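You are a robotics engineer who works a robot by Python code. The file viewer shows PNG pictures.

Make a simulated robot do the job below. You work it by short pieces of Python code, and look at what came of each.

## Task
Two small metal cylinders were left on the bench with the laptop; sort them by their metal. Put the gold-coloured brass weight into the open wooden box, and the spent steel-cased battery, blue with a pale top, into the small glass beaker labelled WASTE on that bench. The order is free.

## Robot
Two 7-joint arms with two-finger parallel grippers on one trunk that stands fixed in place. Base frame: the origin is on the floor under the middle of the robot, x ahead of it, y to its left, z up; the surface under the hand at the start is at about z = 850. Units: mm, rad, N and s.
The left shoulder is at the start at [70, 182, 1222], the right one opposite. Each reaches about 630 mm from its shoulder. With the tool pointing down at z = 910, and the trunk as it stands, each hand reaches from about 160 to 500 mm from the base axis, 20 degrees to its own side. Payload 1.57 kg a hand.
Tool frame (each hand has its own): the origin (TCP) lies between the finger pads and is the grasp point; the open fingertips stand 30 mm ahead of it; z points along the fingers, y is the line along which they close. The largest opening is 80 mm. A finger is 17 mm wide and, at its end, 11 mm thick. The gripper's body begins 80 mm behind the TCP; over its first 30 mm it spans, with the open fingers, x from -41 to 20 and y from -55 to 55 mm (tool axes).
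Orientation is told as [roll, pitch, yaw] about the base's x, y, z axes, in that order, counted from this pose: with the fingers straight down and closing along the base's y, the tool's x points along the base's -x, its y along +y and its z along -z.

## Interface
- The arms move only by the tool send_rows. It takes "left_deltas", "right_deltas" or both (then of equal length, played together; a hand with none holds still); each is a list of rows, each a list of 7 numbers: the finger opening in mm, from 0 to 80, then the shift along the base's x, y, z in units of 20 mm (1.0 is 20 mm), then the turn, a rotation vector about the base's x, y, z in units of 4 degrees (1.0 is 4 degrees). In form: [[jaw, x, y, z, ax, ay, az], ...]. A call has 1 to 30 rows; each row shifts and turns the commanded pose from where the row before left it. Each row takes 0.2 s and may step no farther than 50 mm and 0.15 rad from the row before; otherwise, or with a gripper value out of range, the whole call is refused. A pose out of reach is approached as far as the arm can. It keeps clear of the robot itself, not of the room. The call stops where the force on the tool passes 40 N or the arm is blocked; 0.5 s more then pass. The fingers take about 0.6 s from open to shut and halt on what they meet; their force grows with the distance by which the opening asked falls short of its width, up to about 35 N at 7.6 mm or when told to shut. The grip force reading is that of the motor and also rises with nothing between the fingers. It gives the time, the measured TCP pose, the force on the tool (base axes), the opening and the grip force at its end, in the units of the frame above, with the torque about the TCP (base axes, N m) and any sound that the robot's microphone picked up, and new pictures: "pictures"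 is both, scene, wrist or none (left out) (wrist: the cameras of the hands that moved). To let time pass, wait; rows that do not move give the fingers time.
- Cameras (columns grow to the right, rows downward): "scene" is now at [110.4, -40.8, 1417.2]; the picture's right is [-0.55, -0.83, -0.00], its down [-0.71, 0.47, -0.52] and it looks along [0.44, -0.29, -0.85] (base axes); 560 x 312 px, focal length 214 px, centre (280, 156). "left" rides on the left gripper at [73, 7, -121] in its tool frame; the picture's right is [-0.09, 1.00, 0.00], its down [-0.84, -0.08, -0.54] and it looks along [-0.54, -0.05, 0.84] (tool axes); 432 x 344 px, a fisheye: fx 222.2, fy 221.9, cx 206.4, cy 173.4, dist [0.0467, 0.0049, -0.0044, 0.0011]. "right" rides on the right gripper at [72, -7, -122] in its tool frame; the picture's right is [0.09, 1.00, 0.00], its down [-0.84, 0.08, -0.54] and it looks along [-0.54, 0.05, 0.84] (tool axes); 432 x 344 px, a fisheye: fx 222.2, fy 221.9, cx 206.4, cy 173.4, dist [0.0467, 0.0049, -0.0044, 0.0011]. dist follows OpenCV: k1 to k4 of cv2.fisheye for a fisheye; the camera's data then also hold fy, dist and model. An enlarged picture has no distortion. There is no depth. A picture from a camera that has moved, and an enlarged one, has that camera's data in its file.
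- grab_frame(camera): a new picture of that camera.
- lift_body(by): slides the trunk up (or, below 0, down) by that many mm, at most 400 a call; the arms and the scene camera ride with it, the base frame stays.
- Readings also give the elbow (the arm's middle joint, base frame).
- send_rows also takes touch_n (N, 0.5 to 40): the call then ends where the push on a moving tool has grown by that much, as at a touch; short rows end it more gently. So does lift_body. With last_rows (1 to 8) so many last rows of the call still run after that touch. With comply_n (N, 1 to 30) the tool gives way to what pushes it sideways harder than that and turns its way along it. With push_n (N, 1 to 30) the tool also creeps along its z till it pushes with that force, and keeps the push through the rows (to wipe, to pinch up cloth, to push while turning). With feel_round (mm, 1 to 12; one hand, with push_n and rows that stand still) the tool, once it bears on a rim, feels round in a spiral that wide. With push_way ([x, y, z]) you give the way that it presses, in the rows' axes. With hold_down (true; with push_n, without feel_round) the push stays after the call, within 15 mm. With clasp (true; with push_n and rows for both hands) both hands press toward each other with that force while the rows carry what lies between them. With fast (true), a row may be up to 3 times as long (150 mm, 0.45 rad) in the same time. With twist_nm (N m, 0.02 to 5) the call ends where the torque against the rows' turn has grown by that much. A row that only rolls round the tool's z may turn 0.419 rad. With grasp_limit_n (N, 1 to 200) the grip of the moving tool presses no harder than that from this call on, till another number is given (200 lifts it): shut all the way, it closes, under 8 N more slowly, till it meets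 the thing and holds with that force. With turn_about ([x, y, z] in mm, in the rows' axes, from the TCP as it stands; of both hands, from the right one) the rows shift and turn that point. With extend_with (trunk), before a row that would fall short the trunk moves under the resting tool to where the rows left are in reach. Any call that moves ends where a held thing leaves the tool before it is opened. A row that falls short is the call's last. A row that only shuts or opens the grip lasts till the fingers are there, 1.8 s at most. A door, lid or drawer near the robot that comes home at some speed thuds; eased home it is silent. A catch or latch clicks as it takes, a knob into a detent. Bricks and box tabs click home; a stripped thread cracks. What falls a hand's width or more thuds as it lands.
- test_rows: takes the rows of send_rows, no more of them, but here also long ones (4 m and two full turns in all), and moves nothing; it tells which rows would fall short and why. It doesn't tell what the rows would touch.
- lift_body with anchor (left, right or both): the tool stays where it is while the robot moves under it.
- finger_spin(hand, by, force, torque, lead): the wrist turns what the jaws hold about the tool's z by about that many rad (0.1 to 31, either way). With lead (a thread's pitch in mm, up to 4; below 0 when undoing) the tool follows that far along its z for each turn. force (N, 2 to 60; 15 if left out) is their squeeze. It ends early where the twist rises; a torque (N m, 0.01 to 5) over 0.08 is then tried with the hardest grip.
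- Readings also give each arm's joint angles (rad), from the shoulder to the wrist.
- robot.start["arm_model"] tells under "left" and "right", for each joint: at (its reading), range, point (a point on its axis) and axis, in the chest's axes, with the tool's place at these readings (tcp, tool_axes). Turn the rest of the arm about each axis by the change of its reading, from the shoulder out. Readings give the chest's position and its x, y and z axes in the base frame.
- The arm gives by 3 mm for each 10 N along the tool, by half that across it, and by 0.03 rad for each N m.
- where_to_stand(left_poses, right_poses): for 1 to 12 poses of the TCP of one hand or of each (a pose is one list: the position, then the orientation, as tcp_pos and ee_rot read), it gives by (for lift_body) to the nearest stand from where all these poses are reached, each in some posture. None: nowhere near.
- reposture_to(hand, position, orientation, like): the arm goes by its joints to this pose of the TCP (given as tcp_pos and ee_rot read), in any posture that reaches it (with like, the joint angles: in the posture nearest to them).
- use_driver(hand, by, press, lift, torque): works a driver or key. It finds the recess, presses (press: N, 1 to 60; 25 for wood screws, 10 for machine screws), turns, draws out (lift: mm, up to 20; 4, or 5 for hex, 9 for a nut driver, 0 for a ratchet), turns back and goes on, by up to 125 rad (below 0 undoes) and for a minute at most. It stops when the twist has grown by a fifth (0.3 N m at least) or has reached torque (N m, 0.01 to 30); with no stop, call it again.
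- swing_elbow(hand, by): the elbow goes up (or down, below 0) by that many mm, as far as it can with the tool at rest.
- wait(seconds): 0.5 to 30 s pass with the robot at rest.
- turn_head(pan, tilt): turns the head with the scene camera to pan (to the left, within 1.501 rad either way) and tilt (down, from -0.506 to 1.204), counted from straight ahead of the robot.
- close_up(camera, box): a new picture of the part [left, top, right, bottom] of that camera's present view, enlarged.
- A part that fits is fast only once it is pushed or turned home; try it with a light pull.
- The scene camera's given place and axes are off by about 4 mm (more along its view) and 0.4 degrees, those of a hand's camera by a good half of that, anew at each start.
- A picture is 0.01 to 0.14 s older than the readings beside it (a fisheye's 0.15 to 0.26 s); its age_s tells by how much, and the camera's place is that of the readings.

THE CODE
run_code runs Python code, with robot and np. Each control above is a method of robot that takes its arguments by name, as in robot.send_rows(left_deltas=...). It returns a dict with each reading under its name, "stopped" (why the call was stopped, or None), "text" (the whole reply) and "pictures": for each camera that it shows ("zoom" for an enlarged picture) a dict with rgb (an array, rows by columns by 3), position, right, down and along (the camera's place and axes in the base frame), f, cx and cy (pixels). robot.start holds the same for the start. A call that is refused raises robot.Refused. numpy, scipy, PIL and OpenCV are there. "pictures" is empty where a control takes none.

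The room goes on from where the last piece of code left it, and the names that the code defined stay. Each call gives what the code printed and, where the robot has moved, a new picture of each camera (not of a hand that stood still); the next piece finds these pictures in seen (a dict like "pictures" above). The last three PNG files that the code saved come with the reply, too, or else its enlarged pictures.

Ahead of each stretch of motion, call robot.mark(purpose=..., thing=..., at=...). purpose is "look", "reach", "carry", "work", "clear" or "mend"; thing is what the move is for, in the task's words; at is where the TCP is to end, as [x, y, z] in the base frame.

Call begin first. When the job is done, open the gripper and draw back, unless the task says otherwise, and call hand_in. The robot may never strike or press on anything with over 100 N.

Request:
begin()

```text
The code runs in /workdir/runs/start0.
time: 0.0
left_tcp_pos: [275.9, -43.1, 1228.8]
left_ee_rot: [0.002, 0.004, 0.001]
left_contact_force: [-0.2, -0.5, -0.2]
left_moment: [-0.01, 0.02, 0.01]
left_width: 80.1
left_grasp_force: 0.1
left_joint angles: [2.138, -0.113, -1.197, 1.204, 2.039, -2.009, 1.532]
left_elbow: [246.6, 137.1, 1344.4]
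right_tcp_pos: [289.4, -299.5, 1164.7]
right_ee_rot: [0.003, 0.0, 0.0]
right_contact_force: [-0.8, -0.4, 0.0]
right_moment: [0.03, 0.02, 0.01]
right_width: 79.9
right_grasp_force: 0.0
right_joint angles: [0.0, 2.248, 0.211, 1.845, 2.274, -1.559, 0.344]
right_elbow: [91.4, -350.4, 1362.0]
trunk travel left (down, up): [-859.0, 81.0]
chest position: [1.8, -3.4, 1221.8]
chest axes: [[1.0, 0.0002, -0.0019], [-0.0002, 1.0, 0.0018], [0.0019, -0.0018, 1.0]]
head pan, tilt: [-0.585, 1.018]
at 0 s; pictures: scene, right, left
```

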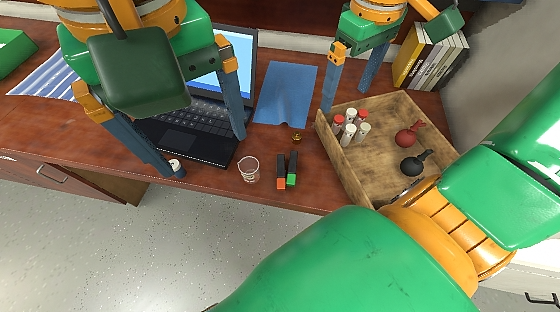

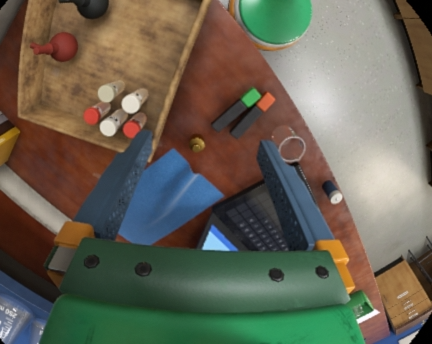

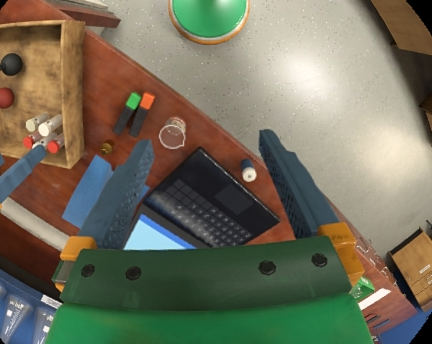

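```python
from PIL import Image
import cv2
print(robot.start.keys())
for k,v in robot.start['pictures'].items():
    print(k,{a:b for a,b in v.items() if a!='rgb'})
Z={}
def zoom(cam,box,name):
    r=robot.close_up(camera=cam,box=box)
    p=r['pictures']['zoom']; Z[name]=p
    Image.fromarray(p['rgb']).save(name+'.png')
    print(name,p['rgb'].shape,{a:b for a,b in p.items() if a!='rgb'})
    return p
zoom('scene',[225,115,335,200],'s1')
zoom('scene',[140,135,230,195],'s2')
zoom('scene',[300,80,470,220],'s3')
print(robot.start['arm_model'])
```

```text
dict_keys(['stopped', 'text', 'time', 'left_tcp_pos', 'left_ee_rot', 'left_contact_force', 'left_moment', 'left_width', 'left_grasp_force', 'left_joint angles', 'left_elbow', 'right_tcp_pos', 'right_ee_rot', 'right_contact_force', 'right_moment', 'right_width', 'right_grasp_force', 'right_joint angles', 'right_elbow', 'trunk travel left (down, up)', 'chest position', 'chest axes', 'head pan, tilt', 'pictures', 'arm_model'])
scene {'position': array([ 110.4,  -40.8, 1417.2]), 'right': array([-5.520e-01, -8.338e-01, -5.000e-04]), 'down': array([-0.7107,  0.4708, -0.5228]), 'along': array([ 0.4362, -0.2883, -0.8524]), 'f': 214.1, 'cx': 280.0, 'cy': 156.0, 'age_s': 0.039}
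right {'position': array([ 217.4, -307.1, 1285. ]), 'right': array([-9.250e-02,  9.958e-01, -8.000e-04]), 'down': array([0.8377, 0.0782, 0.5406]), 'along': array([ 0.5384,  0.0493, -0.8413]), 'f': 222.2, 'cx': 206.4, 'cy': 173.4, 'fy': 221.9, 'dist': array([ 0.0467,  0.0049, -0.0044,  0.0011]), 'model': 'fisheye', 'age_s': 0.185}
left {'position': array([ 204.5,  -36.7, 1349.5]), 'right': array([ 0.0931,  0.9956, -0.0018]), 'down': array([ 0.8379, -0.0773,  0.5404]), 'along': array([ 0.5379, -0.0519, -0.8415]), 'f': 222.2, 'cx': 206.4, 'cy': 173.4, 'fy': 221.9, 'dist': array([ 0.0467,  0.0049, -0.0044,  0.0011]), 'model': 'fisheye', 'age_s': 0.217}
s1 (312, 560, 3) {'position': array([ 110.4,  -40.8, 1417.2]), 'right': array([-5.520e-01, -8.338e-01, -5.000e-04]), 'down': array([-0.7107,  0.4708, -0.5228]), 'along': array([ 0.4362, -0.2883, -0.8524]), 'f': 785.8, 'cx': 280.0, 'cy': 150.5, 'age_s': 0.039}
s2 (312, 560, 3) {'position': array([ 110.4,  -40.8, 1417.2]), 'right': array([-5.520e-01, -8.338e-01, -5.000e-04]), 'down': array([-0.7107,  0.4708, -0.5228]), 'along': array([ 0.4362, -0.2883, -0.8524]), 'f': 1113.2, 'cx': 774.0, 'cy': 109.2, 'age_s': 0.039}
s3 (312, 560, 3) {'position': array([ 110.4,  -40.8, 1417.2]), 'right': array([-5.520e-01, -8.338e-01, -5.000e-04]), 'down': array([-0.7107,  0.4708, -0.5228]), 'along': array([ 0.4362, -0.2883, -0.8524]), 'f': 477.1, 'cx': 46.0, 'cy': 169.4, 'age_s': 0.039}
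{'left': {'at': [2.13838, -0.11327, -1.19764, 1.20375, 2.03837, -2.00975, 1.5324], 'range': [[-1.15192, 2.96706], [-0.40143, 2.56563], [-2.56563, 2.56563], [0.03491, 2.51327], [-2.86234, 2.86234], [-2.00713, 2.00713], [-3.00197, 3.00197]], 'point': [[67.6, 132.0, -0.3], [67.6, 184.3, -0.4], [122.5, 176.9, 34.7], [244.0, 139.1, 122.3], [266.0, 85.9, 159.0], [270.6, -38.0, 217.7], [270.8, -38.1, 162.7]], 'axis': [[0.0, -1.0, 0.0018], [-0.5392, 0.0015, 0.8422], [-0.8368, 0.1121, -0.5359], [0.4674, -0.3637, -0.8058], [-0.034, 0.9034, -0.4275], [-0.9992, -0.0388, -0.0026], [-0.0027, 0.0027, 1.0]], 'slides': [False, False, False, False, False, False, False], 'tcp': [271.2, -38.5, 7.7], 'tool_axes': [[-1.0, -0.0005, -0.0027], [-0.0004, 1.0, -0.0027], [0.0027, -0.0027, -1.0]]}, 'right': {'at': [0.00052, 2.24851, 0.21188, 1.84446, 2.27469, -1.55893, 0.34453], 'range': [[-1.15192, 2.96706], [-0.40143, 2.56563], [-2.56563, 2.56563], [0.03491, 2.51327], [-2.86234, 2.86234], [-2.00713, 2.00713], [-3.00197, 3.00197]], 'point': [[67.6, -127.6, 0.2], [67.6, -179.8, 0.3], [67.5, -230.8, 41.4], [89.2, -346.7, 141.2], [155.8, -340.9, 155.1], [284.8, -294.7, 153.8], [285.0, -294.8, 98.8]], 'axis': [[0.0, -1.0, 0.0018], [-1.0, 0.0, -0.0025], [-0.0016, -0.7779, 0.6284], [-0.2123, 0.6144, 0.7599], [0.9413, 0.3375, -0.0099], [0.3375, -0.9413, 0.0036], [0.003, -0.0027, -1.0]], 'slides': [False, False, False, False, False, False, False], 'tcp': [285.5, -295.2, -56.2], 'tool_axes': [[-1.0, 0.0003, -0.003], [0.0003, 1.0, -0.0027], [0.003, -0.0027, -1.0]]}}
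at 0 s; pictures: s1.png, s2.png, s3.png
```

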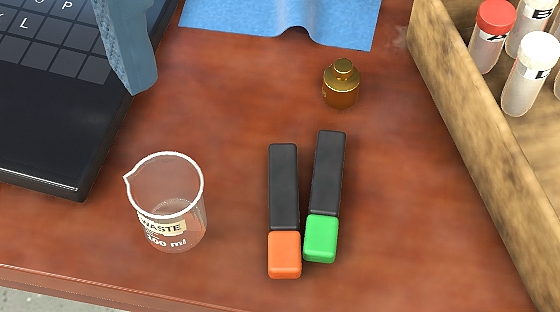

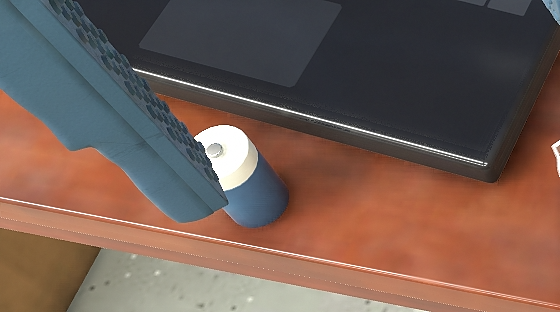

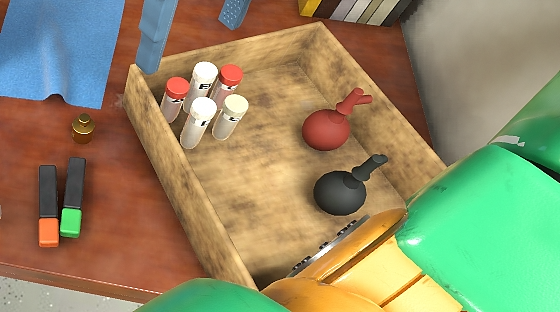

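```python
zoom('left',[220,146,280,194],'l_bat')
zoom('left',[143,110,203,158],'l_beak')
zoom('left',[76,124,136,172],'l_w')
```

```text
l_bat (432, 432, 3) {'position': array([ 204.5,  -36.7, 1349.5]), 'right': array([ 0.0931,  0.9956, -0.0018]), 'down': array([ 0.8379, -0.0773,  0.5404]), 'along': array([ 0.5379, -0.0519, -0.8415]), 'f': 1531.8, 'cx': -94.3, 'cy': 240.1, 'age_s': 0.217}
l_beak (432, 432, 3) {'position': array([ 204.5,  -36.7, 1349.5]), 'right': array([ 0.0931,  0.9956, -0.0018]), 'down': array([ 0.8379, -0.0773,  0.5404]), 'along': array([ 0.5379, -0.0519, -0.8415]), 'f': 1519.8, 'cx': 454.7, 'cy': 496.3, 'age_s': 0.217}
l_w (432, 432, 3) {'position': array([ 204.5,  -36.7, 1349.5]), 'right': array([ 0.0931,  0.9956, -0.0018]), 'down': array([ 0.8379, -0.0773,  0.5404]), 'along': array([ 0.5379, -0.0519, -0.8415]), 'f': 1285.0, 'cx': 850.8, 'cy': 381.6, 'age_s': 0.217}
at 0 s; pictures: l_bat.png, l_beak.png, l_w.png
```

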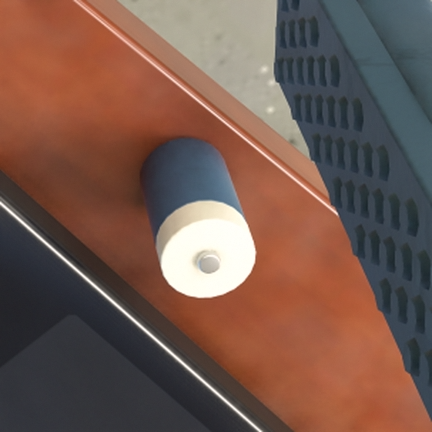

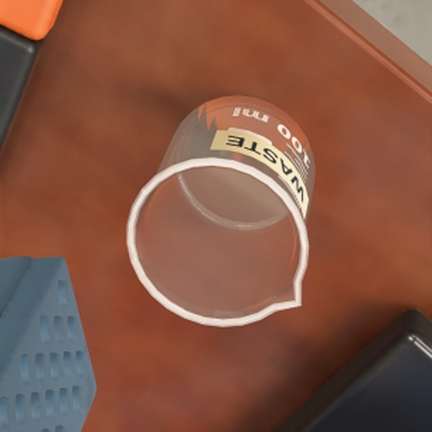

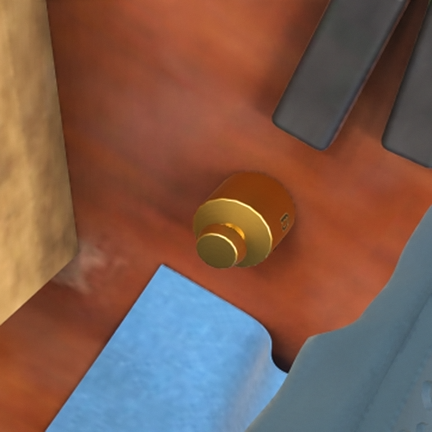

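```python
zoom('right',[302,168,362,216],'r_bat')
zoom('right',[258,121,318,169],'r_beak')
zoom('right',[168,120,228,168],'r_w')
```

```text
r_bat (432, 432, 3) {'position': array([ 217.4, -307.1, 1285. ]), 'right': array([-9.250e-02,  9.958e-01, -8.000e-04]), 'down': array([0.8377, 0.0782, 0.5406]), 'along': array([ 0.5384,  0.0493, -0.8413]), 'f': 1159.8, 'cx': -527.4, 'cy': 100.8, 'age_s': 0.185}
r_beak (432, 432, 3) {'position': array([ 217.4, -307.1, 1285. ]), 'right': array([-9.250e-02,  9.958e-01, -8.000e-04]), 'down': array([0.8377, 0.0782, 0.5406]), 'along': array([ 0.5384,  0.0493, -0.8413]), 'f': 1369.1, 'cx': -322.9, 'cy': 406.9, 'age_s': 0.185}
r_w (432, 432, 3) {'position': array([ 217.4, -307.1, 1285. ]), 'right': array([-9.250e-02,  9.958e-01, -8.000e-04]), 'down': array([0.8377, 0.0782, 0.5406]), 'along': array([ 0.5384,  0.0493, -0.8413]), 'f': 1559.6, 'cx': 276.8, 'cy': 427.4, 'age_s': 0.185}
at 0 s; pictures: r_bat.png, r_beak.png, r_w.png
```

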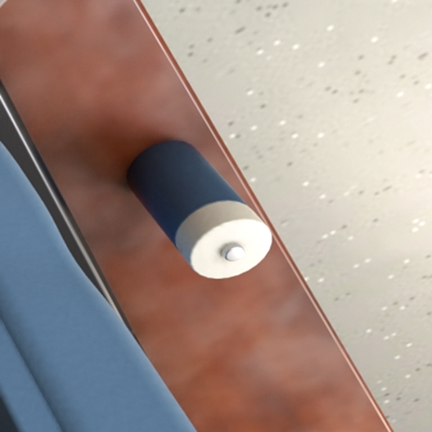

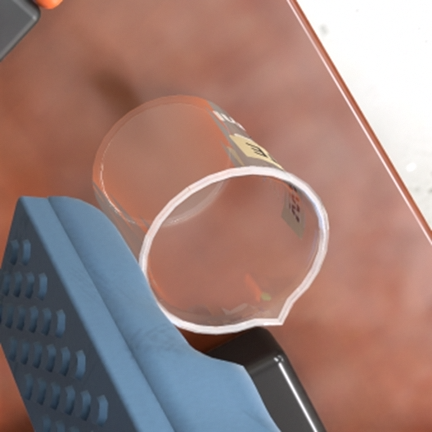

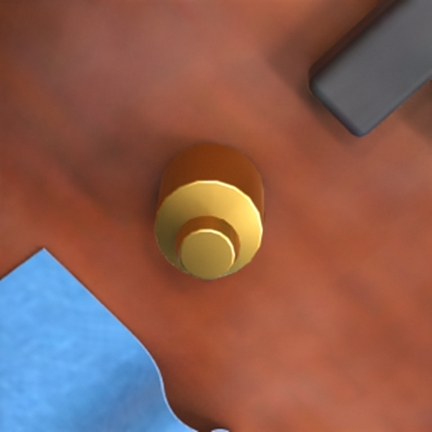

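```python
np.set_printoptions(precision=1,suppress=True)
for k,v in robot.start['pictures'].items(): Z[k]=v
def ray(p,u,v):
    if isinstance(p,str): p=Z[p]
    if p.get('model')=='fisheye':
        K=np.array([[p['f'],0,p['cx']],[0,p['fy'],p['cy']],[0,0,1.]])
        x,y=cv2.fisheye.undistortPoints(np.array([[[u,v]]],float),K,np.array(p['dist']).reshape(4,1))[0,0]
    else:
        x=(u-p['cx'])/p['f'];y=(v-p['cy'])/p['f']
    d=np.array(p['along'])+x*np.array(p['right'])+y*np.array(p['down'])
    return np.array(p['position']),d/np.linalg.norm(d)
def tri(*obs):
    A=np.zeros((3,3));b=np.zeros(3);R=[ray(*o) for o in obs]
    for o,d in R:
        M=np.eye(3)-np.outer(d,d);A+=M;b+=M@o
    X=np.linalg.solve(A,b)
    return X,np.array([np.linalg.norm(np.cross(X-o,d)) for o,d in R])
def onz(p,u,v,z):
    o,d=ray(p,u,v);return o+d*(z-o[2])/d[2]
def proj(p,X):
    if isinstance(p,str): p=Z[p]
    q=np.array(X)-p['position'];c=np.array([q@p['right'],q@p['down'],q@p['along']])
    if p.get('model')=='fisheye':
        r=np.hypot(c[0],c[1]);t=np.arctan2(r,c[2]);k=p['dist']
        td=t*(1+k[0]*t**2+k[1]*t**4+k[2]*t**6+k[3]*t**8)
        return np.array([p['cx']+p['f']*td*c[0]/r,p['cy']+p['fy']*td*c[1]/r])
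    return np.array([p['cx']+p['f']*c[0]/c[2],p['cy']+p['f']*c[1]/c[2]])
print('bat nub',tri(('l_bat',209,263),('r_bat',234,253),('s2',213,149)))
print('bat nub lr',tri(('l_bat',209,263),('r_bat',234,253)))
print('w top',tri(('l_w',216,250),('r_w',207,254),('s1',343,65)))
print('w top lr',tri(('l_w',216,250),('r_w',207,254)))
print('w shoulder',tri(('l_w',232,232),('r_w',209,229),('s1',341,75)))
print('spout',tri(('l_beak',300,305),('r_beak',282,323),('s1',124,178)))
print('rim c',tri(('l_beak',217,242),('r_beak',234,249),('s1',166,185)))
print('cloth corner',tri(('l_w',162,264),('r_w',44,248),('s1',371,51)))
print('marker corner',tri(('l_w',323,150),('r_w',360,136)))
```

```text
bat nub (array([507. ,  42.4, 909.1]), array([3.3, 2.5, 5.2]))
bat nub lr (array([503. ,  39. , 911.1]), array([0.5, 0.5]))
w top (array([ 413. , -307.8,  896.1]), array([2.8, 1.8, 4.5]))
w top lr (array([ 411.2, -308.8,  894.9]), array([0.6, 0.6]))
w shoulder (array([ 412.9, -307.6,  881.3]), array([3.2, 2.3, 5.4]))
spout (array([ 405.9, -103.3,  918.7]), array([1.7, 1.5, 3. ]))
rim c (array([ 383. , -125.7,  919. ]), array([1.7, 1.9, 3.5]))
cloth corner (array([ 435.1, -357.6,  856.9]), array([2.6, 1.7, 4.2]))
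marker corner (array([ 385.2, -267.9,  864.3]), array([0.4, 0.4]))
at 0 s; pictures: none, as the robot has not moved
```

```python
zoom('right',[10,0,220,170],'r_box')
zoom('left',[0,10,130,180],'l_box')
zoom('left',[110,130,300,260],'l_lap')
```

```text
r_box (432, 432, 3) {'position': array([ 217.4, -307.1, 1285. ]), 'right': array([-0.1,  1. , -0. ]), 'down': array([0.8, 0.1, 0.5]), 'along': array([ 0.5,  0. , -0.8]), 'f': 270.4, 'cx': 411.5, 'cy': 399.8, 'age_s': 0.185}
l_box (432, 432, 3) {'position': array([ 204.5,  -36.7, 1349.5]), 'right': array([ 0.1,  1. , -0. ]), 'down': array([ 0.8, -0.1,  0.5]), 'along': array([ 0.5, -0.1, -0.8]), 'f': 327.9, 'cx': 538.4, 'cy': 418.8, 'age_s': 0.217}
l_lap (432, 432, 3) {'position': array([ 204.5,  -36.7, 1349.5]), 'right': array([ 0.1,  1. , -0. ]), 'down': array([ 0.8, -0.1,  0.5]), 'along': array([ 0.5, -0.1, -0.8]), 'f': 456.1, 'cx': 219.3, 'cy': 164.8, 'age_s': 0.217}
at 0 s; pictures: r_box.png, l_box.png, l_lap.png
```

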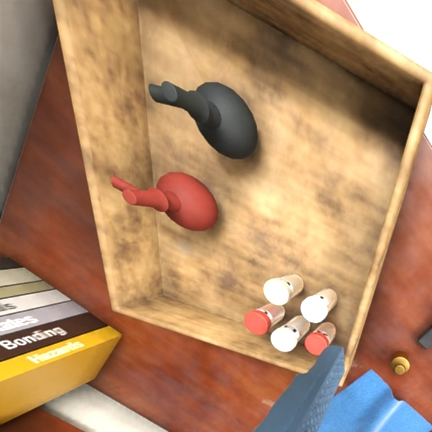

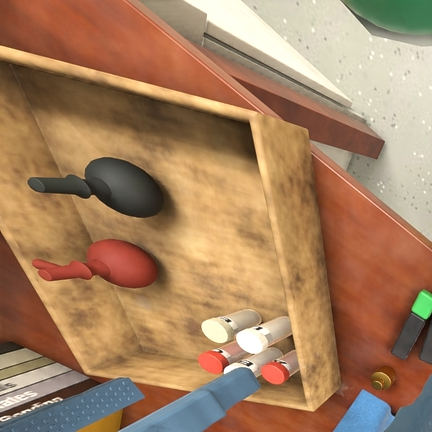

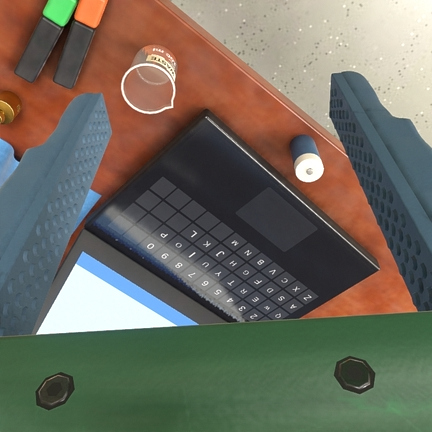

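```python
print('box corner near-left top',tri(('l_box',256,114),('r_box',429,80)))
print('box corner far-left top',tri(('l_box',312,409),('s3',133,66)))
print('box corner far-right top',tri(('l_box',87,374),('r_box',113,311),('s3',320,22)))
print('box floor far-right',tri(('l_box',142,346),('r_box',162,293),('s3',305,63)))
print('vial cream',tri(('l_box',216,329),('r_box',277,291),('s3',236,104)))
print('vial white',tri(('l_box',251,339),('r_box',315,309),('s3',203,108)))
print('black bulb',tri(('l_box',124,187),('r_box',226,120),('s3',340,192)))
print('red bulb',tri(('l_box',123,263),('r_box',187,201),('s3',327,130)))
print('black tip',tri(('l_box',36,185),('r_box',166,92),('s3',379,159)))
for uv in [(206,110),(380,268),(84,226)]:
    print('laptop',onz('l_lap',*uv,868))
print('screen top right', ray('scene',257,29))
def ortho(p,z,xr=(100,800),yr=(-800,250),s=1.0):
    if isinstance(p,str): p=Z[p]
    xs=np.arange(xr[1],xr[0],-1/s);ys=np.arange(yr[1],yr[0],-1/s)
    X,Y=np.meshgrid(xs,ys,indexing='ij')
    P=np.stack([X,Y,np.full_like(X,z)],-1).reshape(-1,3)
    uv=proj(p,P).reshape(2,*X.shape).astype(np.float32)
    im=cv2.remap(p['rgb'],uv[0],uv[1],cv2.INTER_CUBIC)
    for x in range(xr[0],xr[1],100):
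        r=int((xr[1]-x)*s);cv2.line(im,(0,r),(im.shape[1],r),(255,255,0),1);cv2.putText(im,str(x),(2,r-2),0,0.4,(255,255,0))
    for y in range(yr[0],yr[1],100):
        c=int((yr[1]-y)*s);cv2.line(im,(c,0),(c,im.shape[0]),(255,255,0),1);cv2.putText(im,str(y),(c+2,12),0,0.4,(255,255,0))
    return im
Image.fromarray(ortho('scene',855,xr=(0,900))).save('o1.png')
Image.fromarray(ortho('right',855,xr=(0,900))).save('o2.png')
```

```text
box corner near-left top (array([ 104. , -302.1,  923.6]), array([1.4, 1.4]))
box corner far-left top (array([ 408.1, -370.7,  964.4]), array([2.3, 2.3]))
box corner far-right top (array([ 337.5, -660.2,  948.3]), array([3.2, 1.8, 2.6]))
box floor far-right (array([ 328.3, -661.2,  871.2]), array([5.6, 4.1, 4.7]))
vial cream (array([ 299.6, -463.5,  934.7]), array([4.2, 1.6, 4.4]))
vial white (array([ 314.1, -416.2,  944.4]), array([4.3, 1.5, 4.4]))
black bulb (array([ 144.1, -503.2,  897.4]), array([3.6, 1.6, 3.3]))
red bulb (array([ 216.9, -568.3,  895.1]), array([3.6, 1.5, 3. ]))
black tip (array([ 144.2, -512. ,  967.5]), array([2.8, 1.3, 1.8]))
laptop [435.3 -74.8 868. ]
laptop [713.  151.5 868. ]
laptop [ 594.7 -260.8  868. ]
screen top right (array([ 110.4,  -40.8, 1417.2]), array([ 0.8, -0.4, -0.5]))
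at 0 s; pictures: o1.png, o2.png
```

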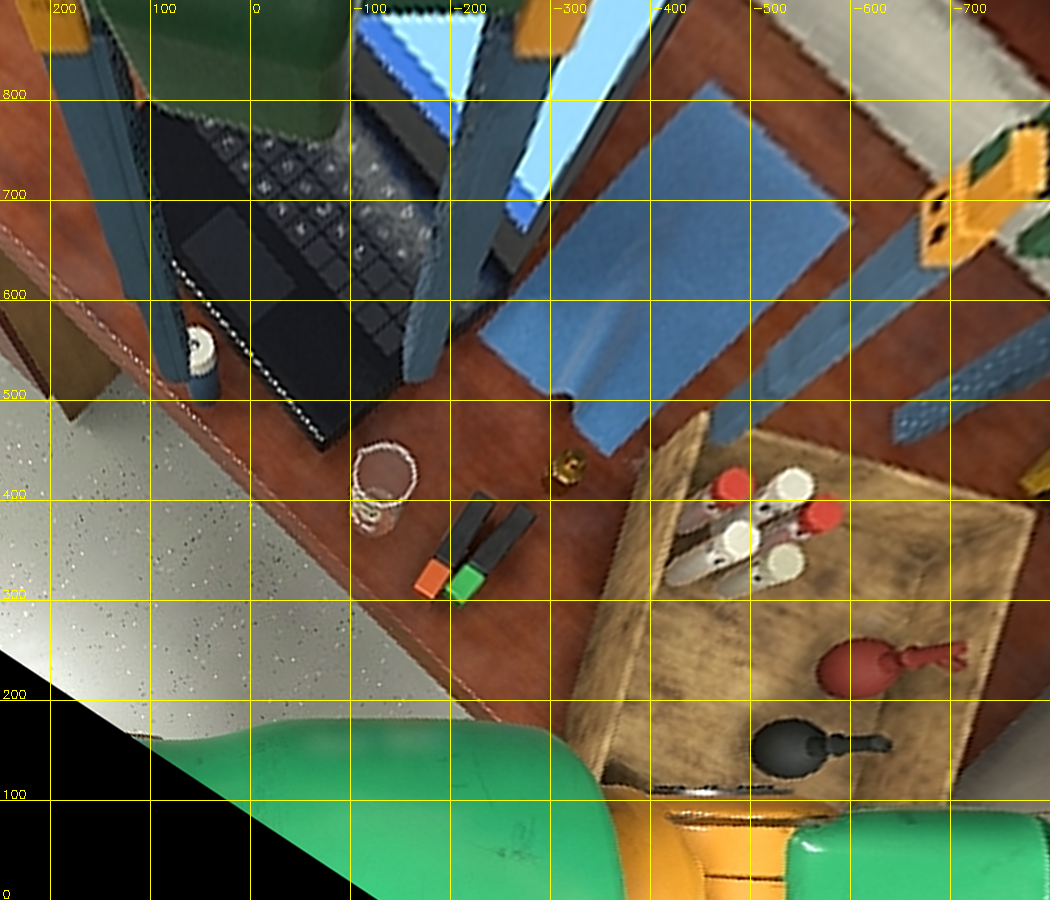

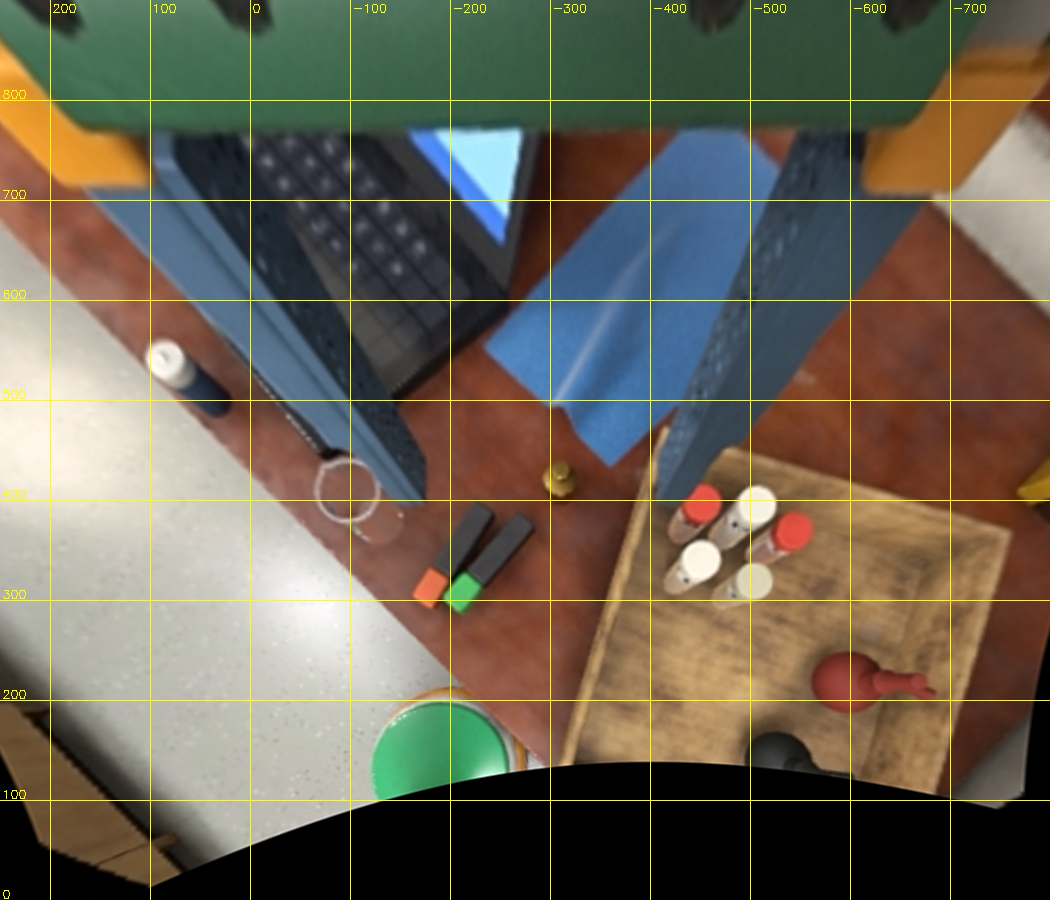

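```python
zoom('right',[125,120,185,180],'r_c')
zoom('left',[50,130,110,185],'l_c')
zoom('scene',[290,95,350,150],'s_c')
import json
print(robot.where_to_stand(left_poses=[[503,39,925,0,0,0],[381,-127,950,0,0,0],[381,-127,1020,0,0,0]],right_poses=[[411,-309,888,0,0,0],[220,-420,895,0,0,0]])['text'])
print(robot.test_rows(right_deltas=[[50,(411-289.4)/20,(-309+299.5)/20,(960-1164.7)/20,0,0,0],[50,0,0,-72/20,0,0,0],[50,0,0,130/20,0,0,0],[50,-190/20,-110/20,0,0,0,0],[50,0,0,-120/20,0,0,0]])['text'])
print(robot.test_rows(left_deltas=[[50,(503-275.9)/20,(39+43.1)/20,(990-1228.8)/20,0,0,0],[50,0,0,-65/20,0,0,0],[50,0,0,90/20,0,0,0],[50,-122/20,-166/20,0,0,0,0],[50,0,0,-65/20,0,0,0]])['text'])
```

```text
r_c (432, 432, 3) {'position': array([ 217.4, -307.1, 1285. ]), 'right': array([-0.1,  1. , -0. ]), 'down': array([0.8, 0.1, 0.5]), 'along': array([ 0.5,  0. , -0.8]), 'f': 1481.9, 'cx': 574.9, 'cy': 381.7, 'age_s': 0.185}
l_c (432, 432, 3) {'position': array([ 204.5,  -36.7, 1349.5]), 'right': array([ 0.1,  1. , -0. ]), 'down': array([ 0.8, -0.1,  0.5]), 'along': array([ 0.5, -0.1, -0.8]), 'f': 1154.5, 'cx': 961.8, 'cy': 314.4, 'age_s': 0.217}
s_c (312, 560, 3) {'position': array([ 110.4,  -40.8, 1417.2]), 'right': array([-0.6, -0.8, -0. ]), 'down': array([-0.7,  0.5, -0.5]), 'along': array([ 0.4, -0.3, -0.9]), 'f': 1214.4, 'cx': 53.1, 'cy': 346.0, 'age_s': 0.039}
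by: None
right hand would fall short: row 2, 3 (row 2: joint 1, 2 at its end (1 is at the shoulder); short by 57.0 mm and 0.0 rad; another posture of the arm reaches the last pose; with extend_with the robot looks for a place from which the rows are in reach)
left hand would fall short: row 1, 2, 3, 4, 5 (row 1: the arm is stretched; short by 58.0 mm and 0.0 rad; no clear posture reaches the last pose from here; it does with the tool turned by [-0.192, -0.192, 0.0] rad about the base axes; with extend_with the robot looks for a place from which the rows are in reach)
at 0 s; pictures: scene, r_c.png, l_c.png, s_c.png
```

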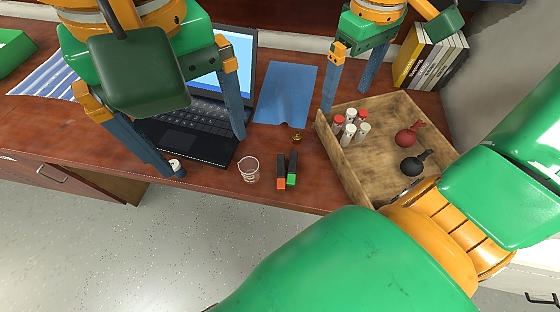

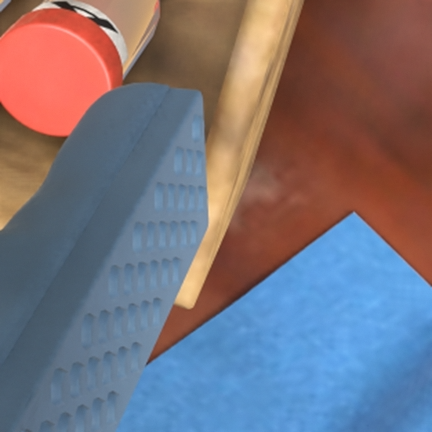

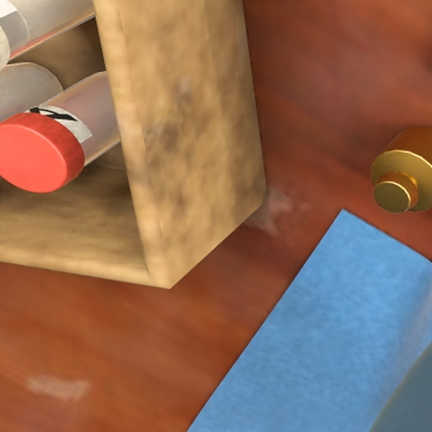

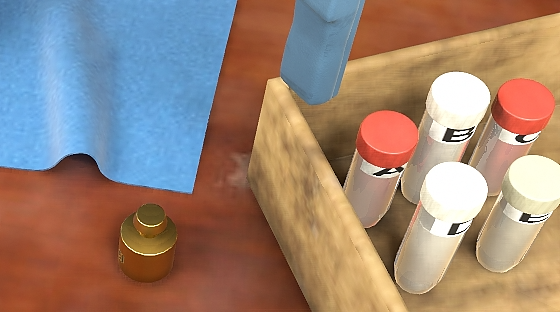

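```python
print('corner top',tri(('l_c',170,288),('r_c',192,308),('s_c',268,80)),tri(('l_c',170,288),('r_c',192,308)))
print('corner bottom',tri(('l_c',266,200),('s_c',248,180)), onz('l_c',266,200,852))
print('vial A',tri(('l_c',32,157),('r_c',52,78),('s_c',388,130)))
from scipy.spatial.transform import Rotation as Rot
from scipy.optimize import least_squares
AM=robot.start['arm_model']
def fk(side,q,chest=None):
    m=AM[side];R=np.eye(3);t=np.zeros(3);pts=[]
    for i in range(7):
        p=np.array(m['point'][i]);a=np.array(m['axis'][i]);a=a/np.linalg.norm(a)
        pts.append(R@p+t)
        Ri=Rot.from_rotvec(a*(q[i]-m['at'][i])).as_matrix()
        t=R@(p-Ri@p)+t;R=R@Ri
    c=np.array(robot.start['chest position']) if chest is None else np.array(chest)
    return R@np.array(m['tcp'])+t+c,R@np.array(m['tool_axes']).T,np.array(pts)+c
for s in ['left','right']:
    p=np.array(AM[s]['point']);print(s,np.linalg.norm(p[3]-p[1]),np.linalg.norm(p[5]-p[3]),np.linalg.norm(np.array(AM[s]['tcp'])-p[5]))
for nm,kw in [('Lbat',dict(left_poses=[[503,39,925,0,0,0]])),('Lbeak',dict(left_poses=[[381,-127,950,0,0,0],[381,-127,1015,0,0,0]])),
              ('Rw',dict(right_poses=[[411,-309,888,0,0,0],[220,-420,895,0,0,0],[411,-309,1010,0,0,0]])),('Rbat',dict(right_poses=[[503,39,925,0,0,0]])),
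              ('Lbat tilt',dict(left_poses=[[503,39,925,0,-0.2,0]]))]:
    print(nm,robot.where_to_stand(**kw)['text'])
```

```text
corner top (array([ 427. , -391. ,  937.9]), array([2.6, 1.5, 3.9])) (array([ 425.5, -392. ,  936.6]), array([0.7, 0.7]))
corner bottom (array([ 409.7, -368.1,  890.6]), array([0.7, 0.7])) [ 426.4 -395.2  852. ]
vial A (array([ 367. , -423.9,  932.4]), array([3.3, 1.9, 4.7]))
left 219.57980326068244 202.9116310121231 210.00145237593
right 219.48799511590602 202.78589694552235 210.00176189737076
Lbat by: None
Lbeak by: None
Rw by: -100.0
Rbat by: None
Lbat tilt by: None
at 0 s; pictures: scene
```

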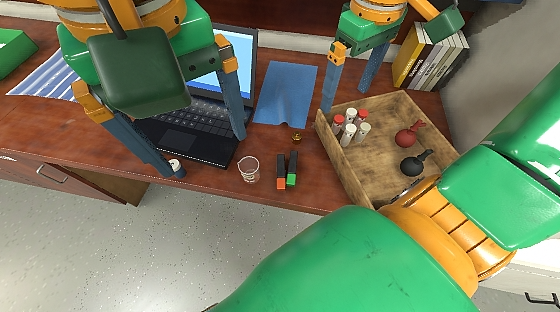

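```python
def ony(p,u,v,y):
    o,d=ray(p,u,v);return o+d*(y-o[1])/d[1]
T=np.array(robot.start['right_tcp_pos'])
for uv in [(172,88),(195,89),(203,95),(208,225),(120,432),(45,432),(135,84),(100,100)]:
    print(uv,ony('r_c',*uv,T[1]-40)-T)
for uv in [(20,197),(10,205),(0,262),(50,196),(135,432)]:
    print(uv,ony('r_beak',*uv,T[1]+40)-T)
def circ(P):
    P=np.array(P)[:,:2];A=np.c_[2*P,np.ones(len(P))];s=np.linalg.lstsq(A,(P**2).sum(1),rcond=None)[0]
    return s[:2],2*np.sqrt(s[2]+s[:2]@s[:2])
print('spout lr',tri(('l_beak',300,305),('r_beak',282,323)), tri(('l_beak',217,242),('r_beak',234,249)))
for z in (919,921):
  print('rim outer l',circ([onz('l_beak',*uv,z) for uv in [(127,238),(215,157),(308,245),(225,327),(150,181),(283,186),(155,302)]]))
  print('rim inner l',circ([onz('l_beak',*uv,z) for uv in [(135,238),(215,165),(300,245),(225,319)]]))
  print('rim outer r',circ([onz('r_beak',*uv,z) for uv in [(140,262),(250,166),(329,232),(215,333)]]))
print('bat top l',circ([onz('l_bat',*uv,909.5) for uv in [(160,258),(208,218),(256,256),(207,297)]]))
print('bat top r',circ([onz('r_bat',*uv,909.5) for uv in [(191,257),(243,218),(272,240),(220,279)]]))
print('w sh r',circ([onz('r_w',*uv,880) for uv in [(155,229),(209,180),(263,229),(209,279)]]))
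print('w sh l',circ([onz('l_w',*uv,880) for uv in [(193,222),(222,198),(272,240),(243,267)]]))
zoom('left',[95,125,175,255],'lf1')
zoom('scene',[205,20,265,150],'sf')
zoom('scene',[305,30,400,125],'sf2')
```

```text
(172, 88) [-17.6 -40.   -9.4]
(195, 89) [-14.  -40.  -18.4]
(203, 95) [-12.  -40.  -21.7]
(208, 225) [  2.5 -40.  -21.3]
(120, 432) [  4.  -40.   15.2]
(45, 432) [ -8.1 -40.   32.7]
(135, 84) [-22.8 -40.    2.9]
(100, 100) [-25.5 -40.   12.9]
(20, 197) [ -7.8  40.  -33.2]
(10, 205) [ -5.3  40.  -36.4]
(0, 262) [  1.8  40.  -34.8]
(50, 196) [-12.7  40.  -22.4]
(135, 432) [-7.2 40.  17.2]
spout lr (array([ 404.2, -104.5,  919.4]), array([0.3, 0.3])) (array([ 381.4, -126.7,  918.8]), array([0.2, 0.2]))
rim outer l (array([ 382.6, -126.6]), np.float64(55.66419042850944))
rim inner l (array([ 382.3, -126.6]), np.float64(50.194080574667375))
rim outer r (array([ 382.2, -126.5]), np.float64(54.73658844632712))
rim outer l (array([ 381.8, -126.2]), np.float64(55.4055879178037))
rim inner l (array([ 381.5, -126.2]), np.float64(49.96089088559027))
rim outer r (array([ 381.3, -127.5]), np.float64(54.43748140564656))
bat top l (array([502.6,  38.9]), np.float64(32.787129493176984))
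bat top r (array([501.7,  38.3]), np.float64(32.5905289743906))
w sh r (array([ 411.8, -308.8]), np.float64(30.95605414056782))
w sh l (array([ 410.5, -308. ]), np.float64(30.930113093946986))
lf1 (432, 432, 3) {'position': array([ 204.5,  -36.7, 1349.5]), 'right': array([ 0.1,  1. , -0. ]), 'down': array([ 0.8, -0.1,  0.5]), 'along': array([ 0.5, -0.1, -0.8]), 'f': 661.2, 'cx': 449.5, 'cy': 157.8, 'age_s': 0.217}
sf (312, 560, 3) {'position': array([ 110.4,  -40.8, 1417.2]), 'right': array([-0.6, -0.8, -0. ]), 'down': array([-0.7,  0.5, -0.5]), 'along': array([ 0.4, -0.3, -0.9]), 'f': 513.8, 'cx': 388.0, 'cy': 326.4, 'age_s': 0.039}
sf2 (312, 560, 3) {'position': array([ 110.4,  -40.8, 1417.2]), 'right': array([-0.6, -0.8, -0. ]), 'down': array([-0.7,  0.5, -0.5]), 'along': array([ 0.4, -0.3, -0.9]), 'f': 703.1, 'cx': 41.9, 'cy': 413.8, 'age_s': 0.039}
at 0 s; pictures: lf1.png, sf.png, sf2.png
```

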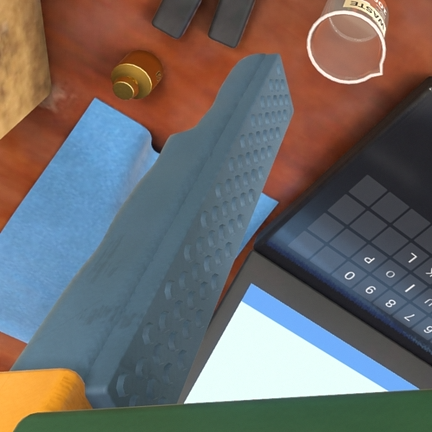

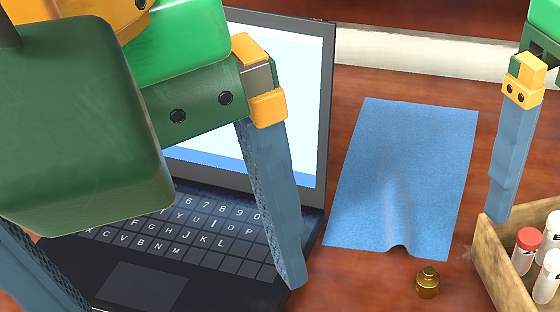

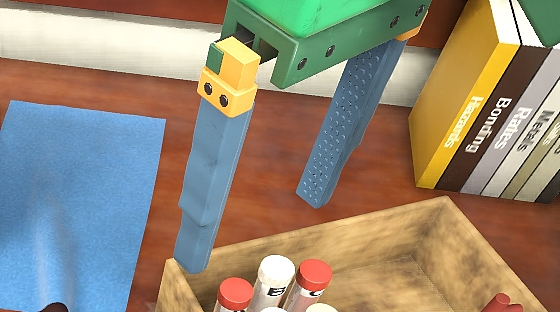

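```python
def R_(e): return Rot.from_euler('xyz',e)
def longrows(p0,e0,wps):
    rows=[];p=np.array(p0,float);R=R_(e0)
    for j,q,e in wps:
        q=np.array(q,float);Rn=R_(e)
        rows.append([j,*((q-p)/20),*(np.degrees((Rn*R.inv()).as_rotvec())/4)]);p=q;R=Rn
    return [[float(x) for x in r] for r in rows]
S=robot.start
for dz in (60,100,130,160):
    up=np.array([0,0,dz])
    w=[(55,[411,-309,960],[0,0,-.25]),(55,[411,-309,886],[0,0,-.25]),(55,[405,-312,1010],[0,0,-.25]),(55,[225,-420,1010],[0,0,-.5]),(55,[225,-420,893],[0,0,-.5])]
    print(dz,'R',robot.test_rows(right_deltas=longrows(S['right_tcp_pos']-up,S['right_ee_rot'],w))['text'])
    for t in (-.3,-.45):
        w=[(55,[490,43,990],[0,t,-.35]),(55,[495,42,925],[0,t,-.35]),(55,[490,40,1020],[0,t,-.35]),(55,[374,-120,1020],[0,t,-.75]),(55,[374,-120,950],[0,t,-.75])]
        print(dz,'L',t,robot.test_rows(left_deltas=longrows(S['left_tcp_pos']-up,S['left_ee_rot'],w))['text'])
```

```text
60 R every row is in reach
60 L -0.3 every row is in reach
60 L -0.45 every row is in reach
100 R every row is in reach
100 L -0.3 every row is in reach
100 L -0.45 every row is in reach
130 R every row is in reach
130 L -0.3 every row is in reach
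130 L -0.45 every row is in reach
160 R every row is in reach
160 L -0.3 every row is in reach
160 L -0.45 every row is in reach
at 0 s; pictures: scene
```

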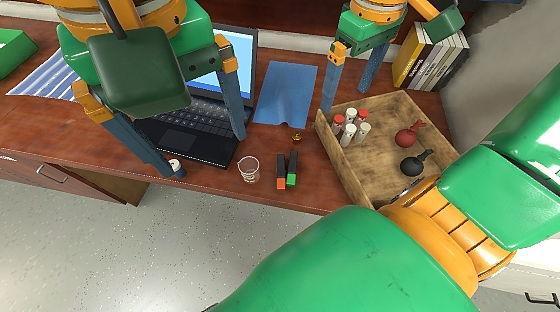

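```python
from scipy.interpolate import PchipInterpolator
from scipy.spatial.transform import Slerp
def bez(P,n=200):
    P=np.array(P,float);t=np.linspace(0,1,n)[:,None,None];Q=np.repeat(P[None],n,0)
    while Q.shape[1]>1: Q=Q[:,:-1]*(1-t)+Q[:,1:]*t
    return Q[:,0]
def mkrows(curve,e0,e1,j0,j1,n,rs=(0,1)):
    c=np.array(curve,float);s=np.r_[0,np.cumsum(np.linalg.norm(np.diff(c,axis=0),axis=1))]
    t=np.linspace(0,1,n+1);u=0.5-0.5*np.cos(np.pi*t)
    P=np.stack([np.interp(u*s[-1],s,c[:,k]) for k in range(3)],1)
    ur=np.clip((u-rs[0])/(rs[1]-rs[0]),0,1)
    Rs=Slerp([0,1],Rot.concatenate([R_(e0),R_(e1)]))(ur)
    rows=[]
    for i in range(n):
        rv=np.degrees((Rs[i+1]*Rs[i].inv()).as_rotvec())/4
        j=j1 if abs(j1-j0)*(1-u[i+1])<4 else j0+(j1-j0)*u[i+1]
        rows.append([float(x) for x in (j,*((P[i+1]-P[i])/20),*rv)])
    return rows
def show(r,side):
    print('stopped',r['stopped'],'| t',r['time'])
    for k in ('tcp_pos','ee_rot','contact_force','width','grasp_force','joint angles','elbow'): print(' ',k,list(np.round(np.atleast_1d(r[side+'_'+k]),3).tolist()))
    print('  chest',r['chest position'])
robot.mark(purpose='reach',thing='brass weight',at=[411,-309,888])
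r=robot.lift_body(by=-100)
show(r,'right')
p0=np.array(r['right_tcp_pos'])
rows=mkrows(bez([p0,[400,-305,1045],[411,-308,950]]),r['right_ee_rot'],[0,0,-.25],80,54,10)
print(robot.test_rows(right_deltas=rows)['text'])
r=robot.send_rows(right_deltas=rows,pictures='both')
show(r,'right')
c=proj(r['pictures']['right'],[411,-308,880]);print(c)
zoom('right',[135,85,290,205],'r_w2')
```

```text
stopped None | t 1.8
  tcp_pos [289.5, -299.8, 1063.5]
  ee_rot [0.003, 0.0, 0.0]
  contact_force [-0.6, 0.4, 0.7]
  width [79.9]
  grasp_force [0.0]
  joint angles [0.0, 2.25, 0.213, 1.841, 2.278, -1.56, 0.342]
  elbow [92.7, -348.4, 1263.1]
  chest [1.7, -2.3, 1120.7]
every row is in reach
stopped None | t 5.0
  tcp_pos [409.6, -305.5, 950.4]
  ee_rot [-0.001, -0.004, -0.25]
  contact_force [0.0, 0.9, 0.1]
  width [53.8]
  grasp_force [0.1]
  joint angles [-0.881, 2.386, 0.529, 1.318, 2.197, -1.244, 0.449]
  elbow [212.1, -322.4, 1212.7]
  chest [4.5, -2.2, 1122.3]
[205.8 127.3]
r_w2 (432, 432, 3) {'position': array([ 337.3, -295.3, 1072.6]), 'right': array([ 0.2,  1. , -0. ]), 'down': array([ 0.8, -0.1,  0.5]), 'along': array([ 0.5, -0.1, -0.8]), 'f': 568.4, 'cx': 197.6, 'cy': 297.2, 'age_s': 0.184}
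at 5 s; pictures: scene, right, left, r_w2.png
```

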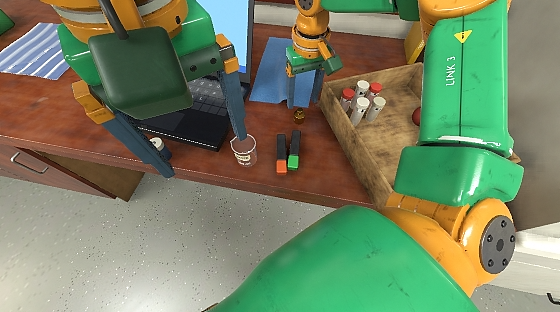

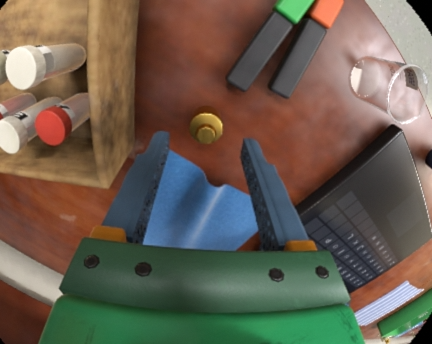

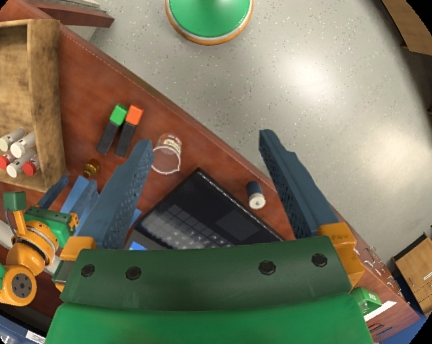

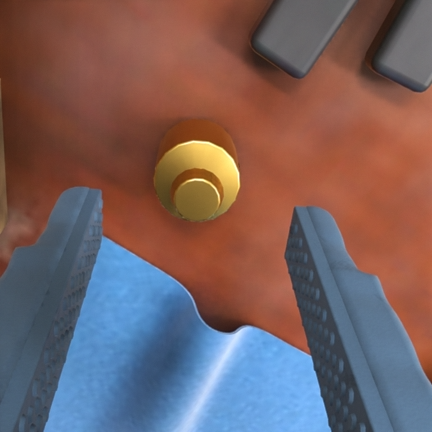

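```python
print('top',tri(('r_w2',197,199),('l_w',216,250),('r_w',207,254)))
print('top',tri(('r_w2',197,199),('l_w',216,250)))
print('sh',tri(('r_w2',197,181),('l_w',232,232)))
for z in (878,880,882): print(z,circ([onz('r_w2',*uv,z) for uv in [(153,181),(197,141),(240,181),(197,222)]]))
for z in (850,853,856): print('bottom near edge',onz('r_w2',197,118,z))
def toolR(e): return R_(e).as_matrix()@np.diag([-1,1,-1.])
def intool(p,u,v,tcp,e,zt):
    o,d=ray(p,u,v);R=toolR(e);o=R.T@(o-tcp);d=R.T@d
    return o+d*(zt-o[2])/d[2]
tcp=np.array(r['right_tcp_pos']);e=r['right_ee_rot']
for uv in [(102,190),(103,238),(295,208),(284,256)]: print(intool('r_w2',*uv,tcp,e,29.5))
print('weight in tool',toolR(e).T@(onz('r_w2',197,181,880)-tcp))
zoom('scene',[270,85,335,130],'s_w2')
```

```text
top (array([ 411.5, -308.4,  895.5]), array([1.1, 1.1, 0.4]))
top (array([ 411. , -307.8,  896.5]), array([1.1, 1.1]))
sh (array([ 410.9, -307.9,  880.6]), array([1.1, 1.1]))
878 (array([ 413.9, -308.3]), np.float64(31.136294316751542))
880 (array([ 413.1, -308.2]), np.float64(30.81629129193388))
882 (array([ 412.3, -308. ]), np.float64(30.49628826709175))
bottom near edge [ 398.6 -305.7  850. ]
bottom near edge [ 397.8 -305.6  853. ]
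bottom near edge [ 397.  -305.4  856. ]
[  7.9 -29.6  29.5]
[ -7.4 -29.3  29.5]
[ 7.3 26.  29.5]
[-8.5 25.6 29.5]
weight in tool [-3.  -1.6 70.4]
s_w2 (312, 560, 3) {'position': array([ 111.1,  -40.5, 1317.2]), 'right': array([-0.6, -0.8,  0. ]), 'down': array([-0.7,  0.5, -0.5]), 'along': array([ 0.4, -0.3, -0.9]), 'f': 1484.3, 'cx': 124.0, 'cy': 492.3, 'age_s': 0.038}
at 5 s; pictures: s_w2.png
```

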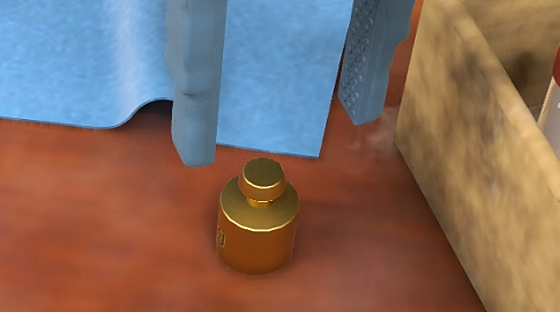

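```python
robot.mark(purpose='reach',thing='brass weight',at=[412,-306,889])
e=[0,0,-.25]
rows=mkrows(bez([tcp,[412,-306.3,930],[412,-306.3,889]]),e,e,54,54,6)+[[0,0,0,0,0,0,0]]
r=robot.send_rows(right_deltas=rows,pictures='both')
show(r,'right');print(r['text'])
zoom('scene',[270,85,335,130],'s_w3')
```

```text
stopped None | t 7.2
  tcp_pos [411.2, -307.5, 887.7]
  ee_rot [0.001, 0.002, -0.252]
  contact_force [1.7, -0.4, 2.1]
  width [30.7]
  grasp_force [35.5]
  joint angles [-1.072, 2.388, 0.529, 1.3, 2.168, -1.072, 0.449]
  elbow [226.4, -323.5, 1186.3]
  chest [4.6, -2.4, 1122.3]
time: 7.2
left_tcp_pos: [276.0, -44.2, 1129.1]
left_ee_rot: [0.002, 0.004, 0.001]
left_contact_force: [-0.3, 0.1, 0.0]
left_moment: [0.02, -0.02, -0.01]
left_width: 80.1
left_grasp_force: 0.0
left_joint angles: [2.143, -0.115, -1.203, 1.204, 2.046, -2.007, 1.534]
left_elbow: [247.5, 137.4, 1247.7]
right_tcp_pos: [411.2, -307.5, 887.7]
right_ee_rot: [0.001, 0.002, -0.252]
right_contact_force: [1.7, -0.4, 2.1]
right_moment: [-0.04, 0.01, -0.01]
right_width: 30.7
right_grasp_force: 35.5
right_joint angles: [-1.072, 2.388, 0.529, 1.3, 2.168, -1.072, 0.449]
right_elbow: [226.4, -323.5, 1186.3]
right joints allow a turn about the tool's z of: [2.618, -3.491]
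trunk travel left (down, up): [-759.0, 181.0]
chest position: [4.6, -2.4, 1122.3]
chest axes: [[1.0, 0.0, -0.0027], [0.0, 1.0, 0.0018], [0.0027, -0.0018, 1.0]]
head pan, tilt: [-0.585, 1.018]
s_w3 (312, 560, 3) {'position': array([ 111.2,  -40.6, 1317.2]), 'right': array([-0.6, -0.8, -0. ]), 'down': array([-0.7,  0.5, -0.5]), 'along': array([ 0.4, -0.3, -0.9]), 'f': 1484.3, 'cx': 124.0, 'cy': 492.3, 'age_s': 0.028}
at 7 s; pictures: scene, right, s_w3.png
```

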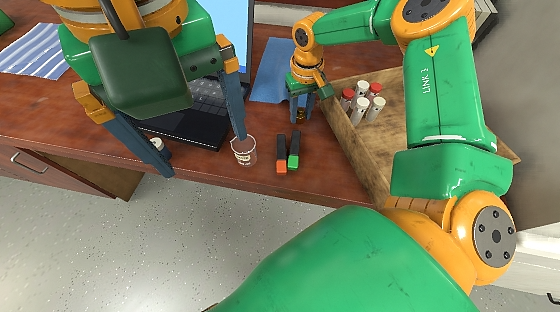

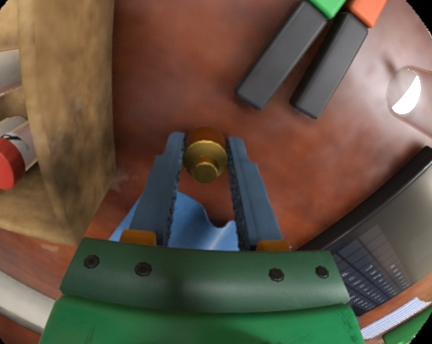

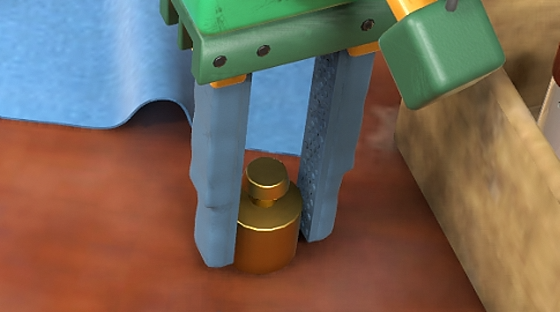

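```python
p0=np.array(r['right_tcp_pos']);tgt=np.array([220,-420,925.])
curve=bez([p0,p0+[0,0,150],[395,-305,1045],[235,-400,1040],[220,-420,1040],tgt])
n=np.array([0.269,0.963]);dw=(curve[:,:2]-[426,-392])@n
m=(dw<40)&(dw>-50);print('min z near wall',curve[m,2].min()-38,'max z',curve[:,2].max())
rows=mkrows(curve,[0,0,-.25],[0,0,-.5],0,0,20)
t=robot.test_rows(right_deltas=rows+[[0,0,0,-2,0,0,0]])['text'];print(t)
if 'every row' in t and curve[m,2].min()-38>955:
    robot.mark(purpose='carry',thing='brass weight',at=[220,-420,897])
    r=robot.send_rows(right_deltas=rows,pictures='both')
    show(r,'right')
```

```text
min z near wall 983.101951676733 max z 1032.9304104284315
every row is in reach
stopped None | t 11.6
  tcp_pos [222.0, -419.6, 925.9]
  ee_rot [-0.004, 0.005, -0.501]
  contact_force [0.2, -1.1, -1.4]
  width [30.7]
  grasp_force [35.0]
  joint angles [0.733, 2.018, -0.979, 1.911, 1.822, -1.29, 0.461]
  elbow [27.3, -388.4, 1189.2]
  chest [2.8, -3.9, 1121.7]
at 12 s; pictures: scene, right
```

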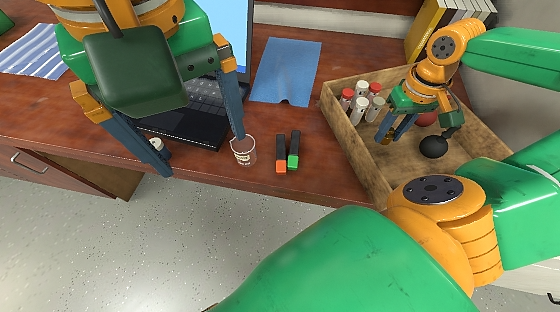

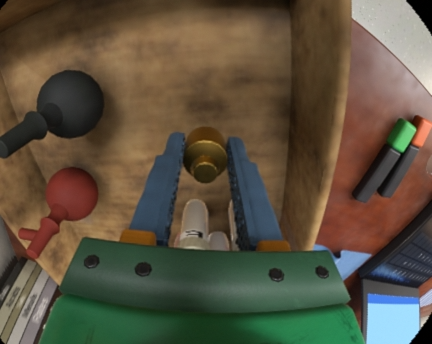

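```python
rows=[[0,0,0,-.25,0,0,0]]*3+[[0,0,0,-.125,0,0,0]]*10
r=robot.send_rows(right_deltas=rows,touch_n=3,pictures='both')
show(r,'right')
zoom('scene',[345,100,445,165],'s_w4')
```

```text
stopped stopped in row 11 (right hand): the force on the tool changed by as much as was asked; the commanded pose now lies on the row's line, as far along as the tool got | t 14.2
  tcp_pos [220.9, -419.0, 897.7]
  ee_rot [-0.003, 0.003, -0.501]
  contact_force [0.0, -0.5, -1.5]
  width [30.7]
  grasp_force [35.1]
  joint angles [0.707, 1.983, -1.068, 1.913, 1.772, -1.182, 0.476]
  elbow [33.9, -390.8, 1179.8]
  chest [2.7, -3.8, 1121.6]
s_w4 (312, 560, 3) {'position': array([ 110. ,  -41.7, 1316.9]), 'right': array([-0.6, -0.8, -0. ]), 'down': array([-0.7,  0.5, -0.5]), 'along': array([ 0.4, -0.3, -0.9]), 'f': 1027.6, 'cx': -272.0, 'cy': 268.8, 'age_s': 0.028}
at 14 s; pictures: scene, right, s_w4.png
```

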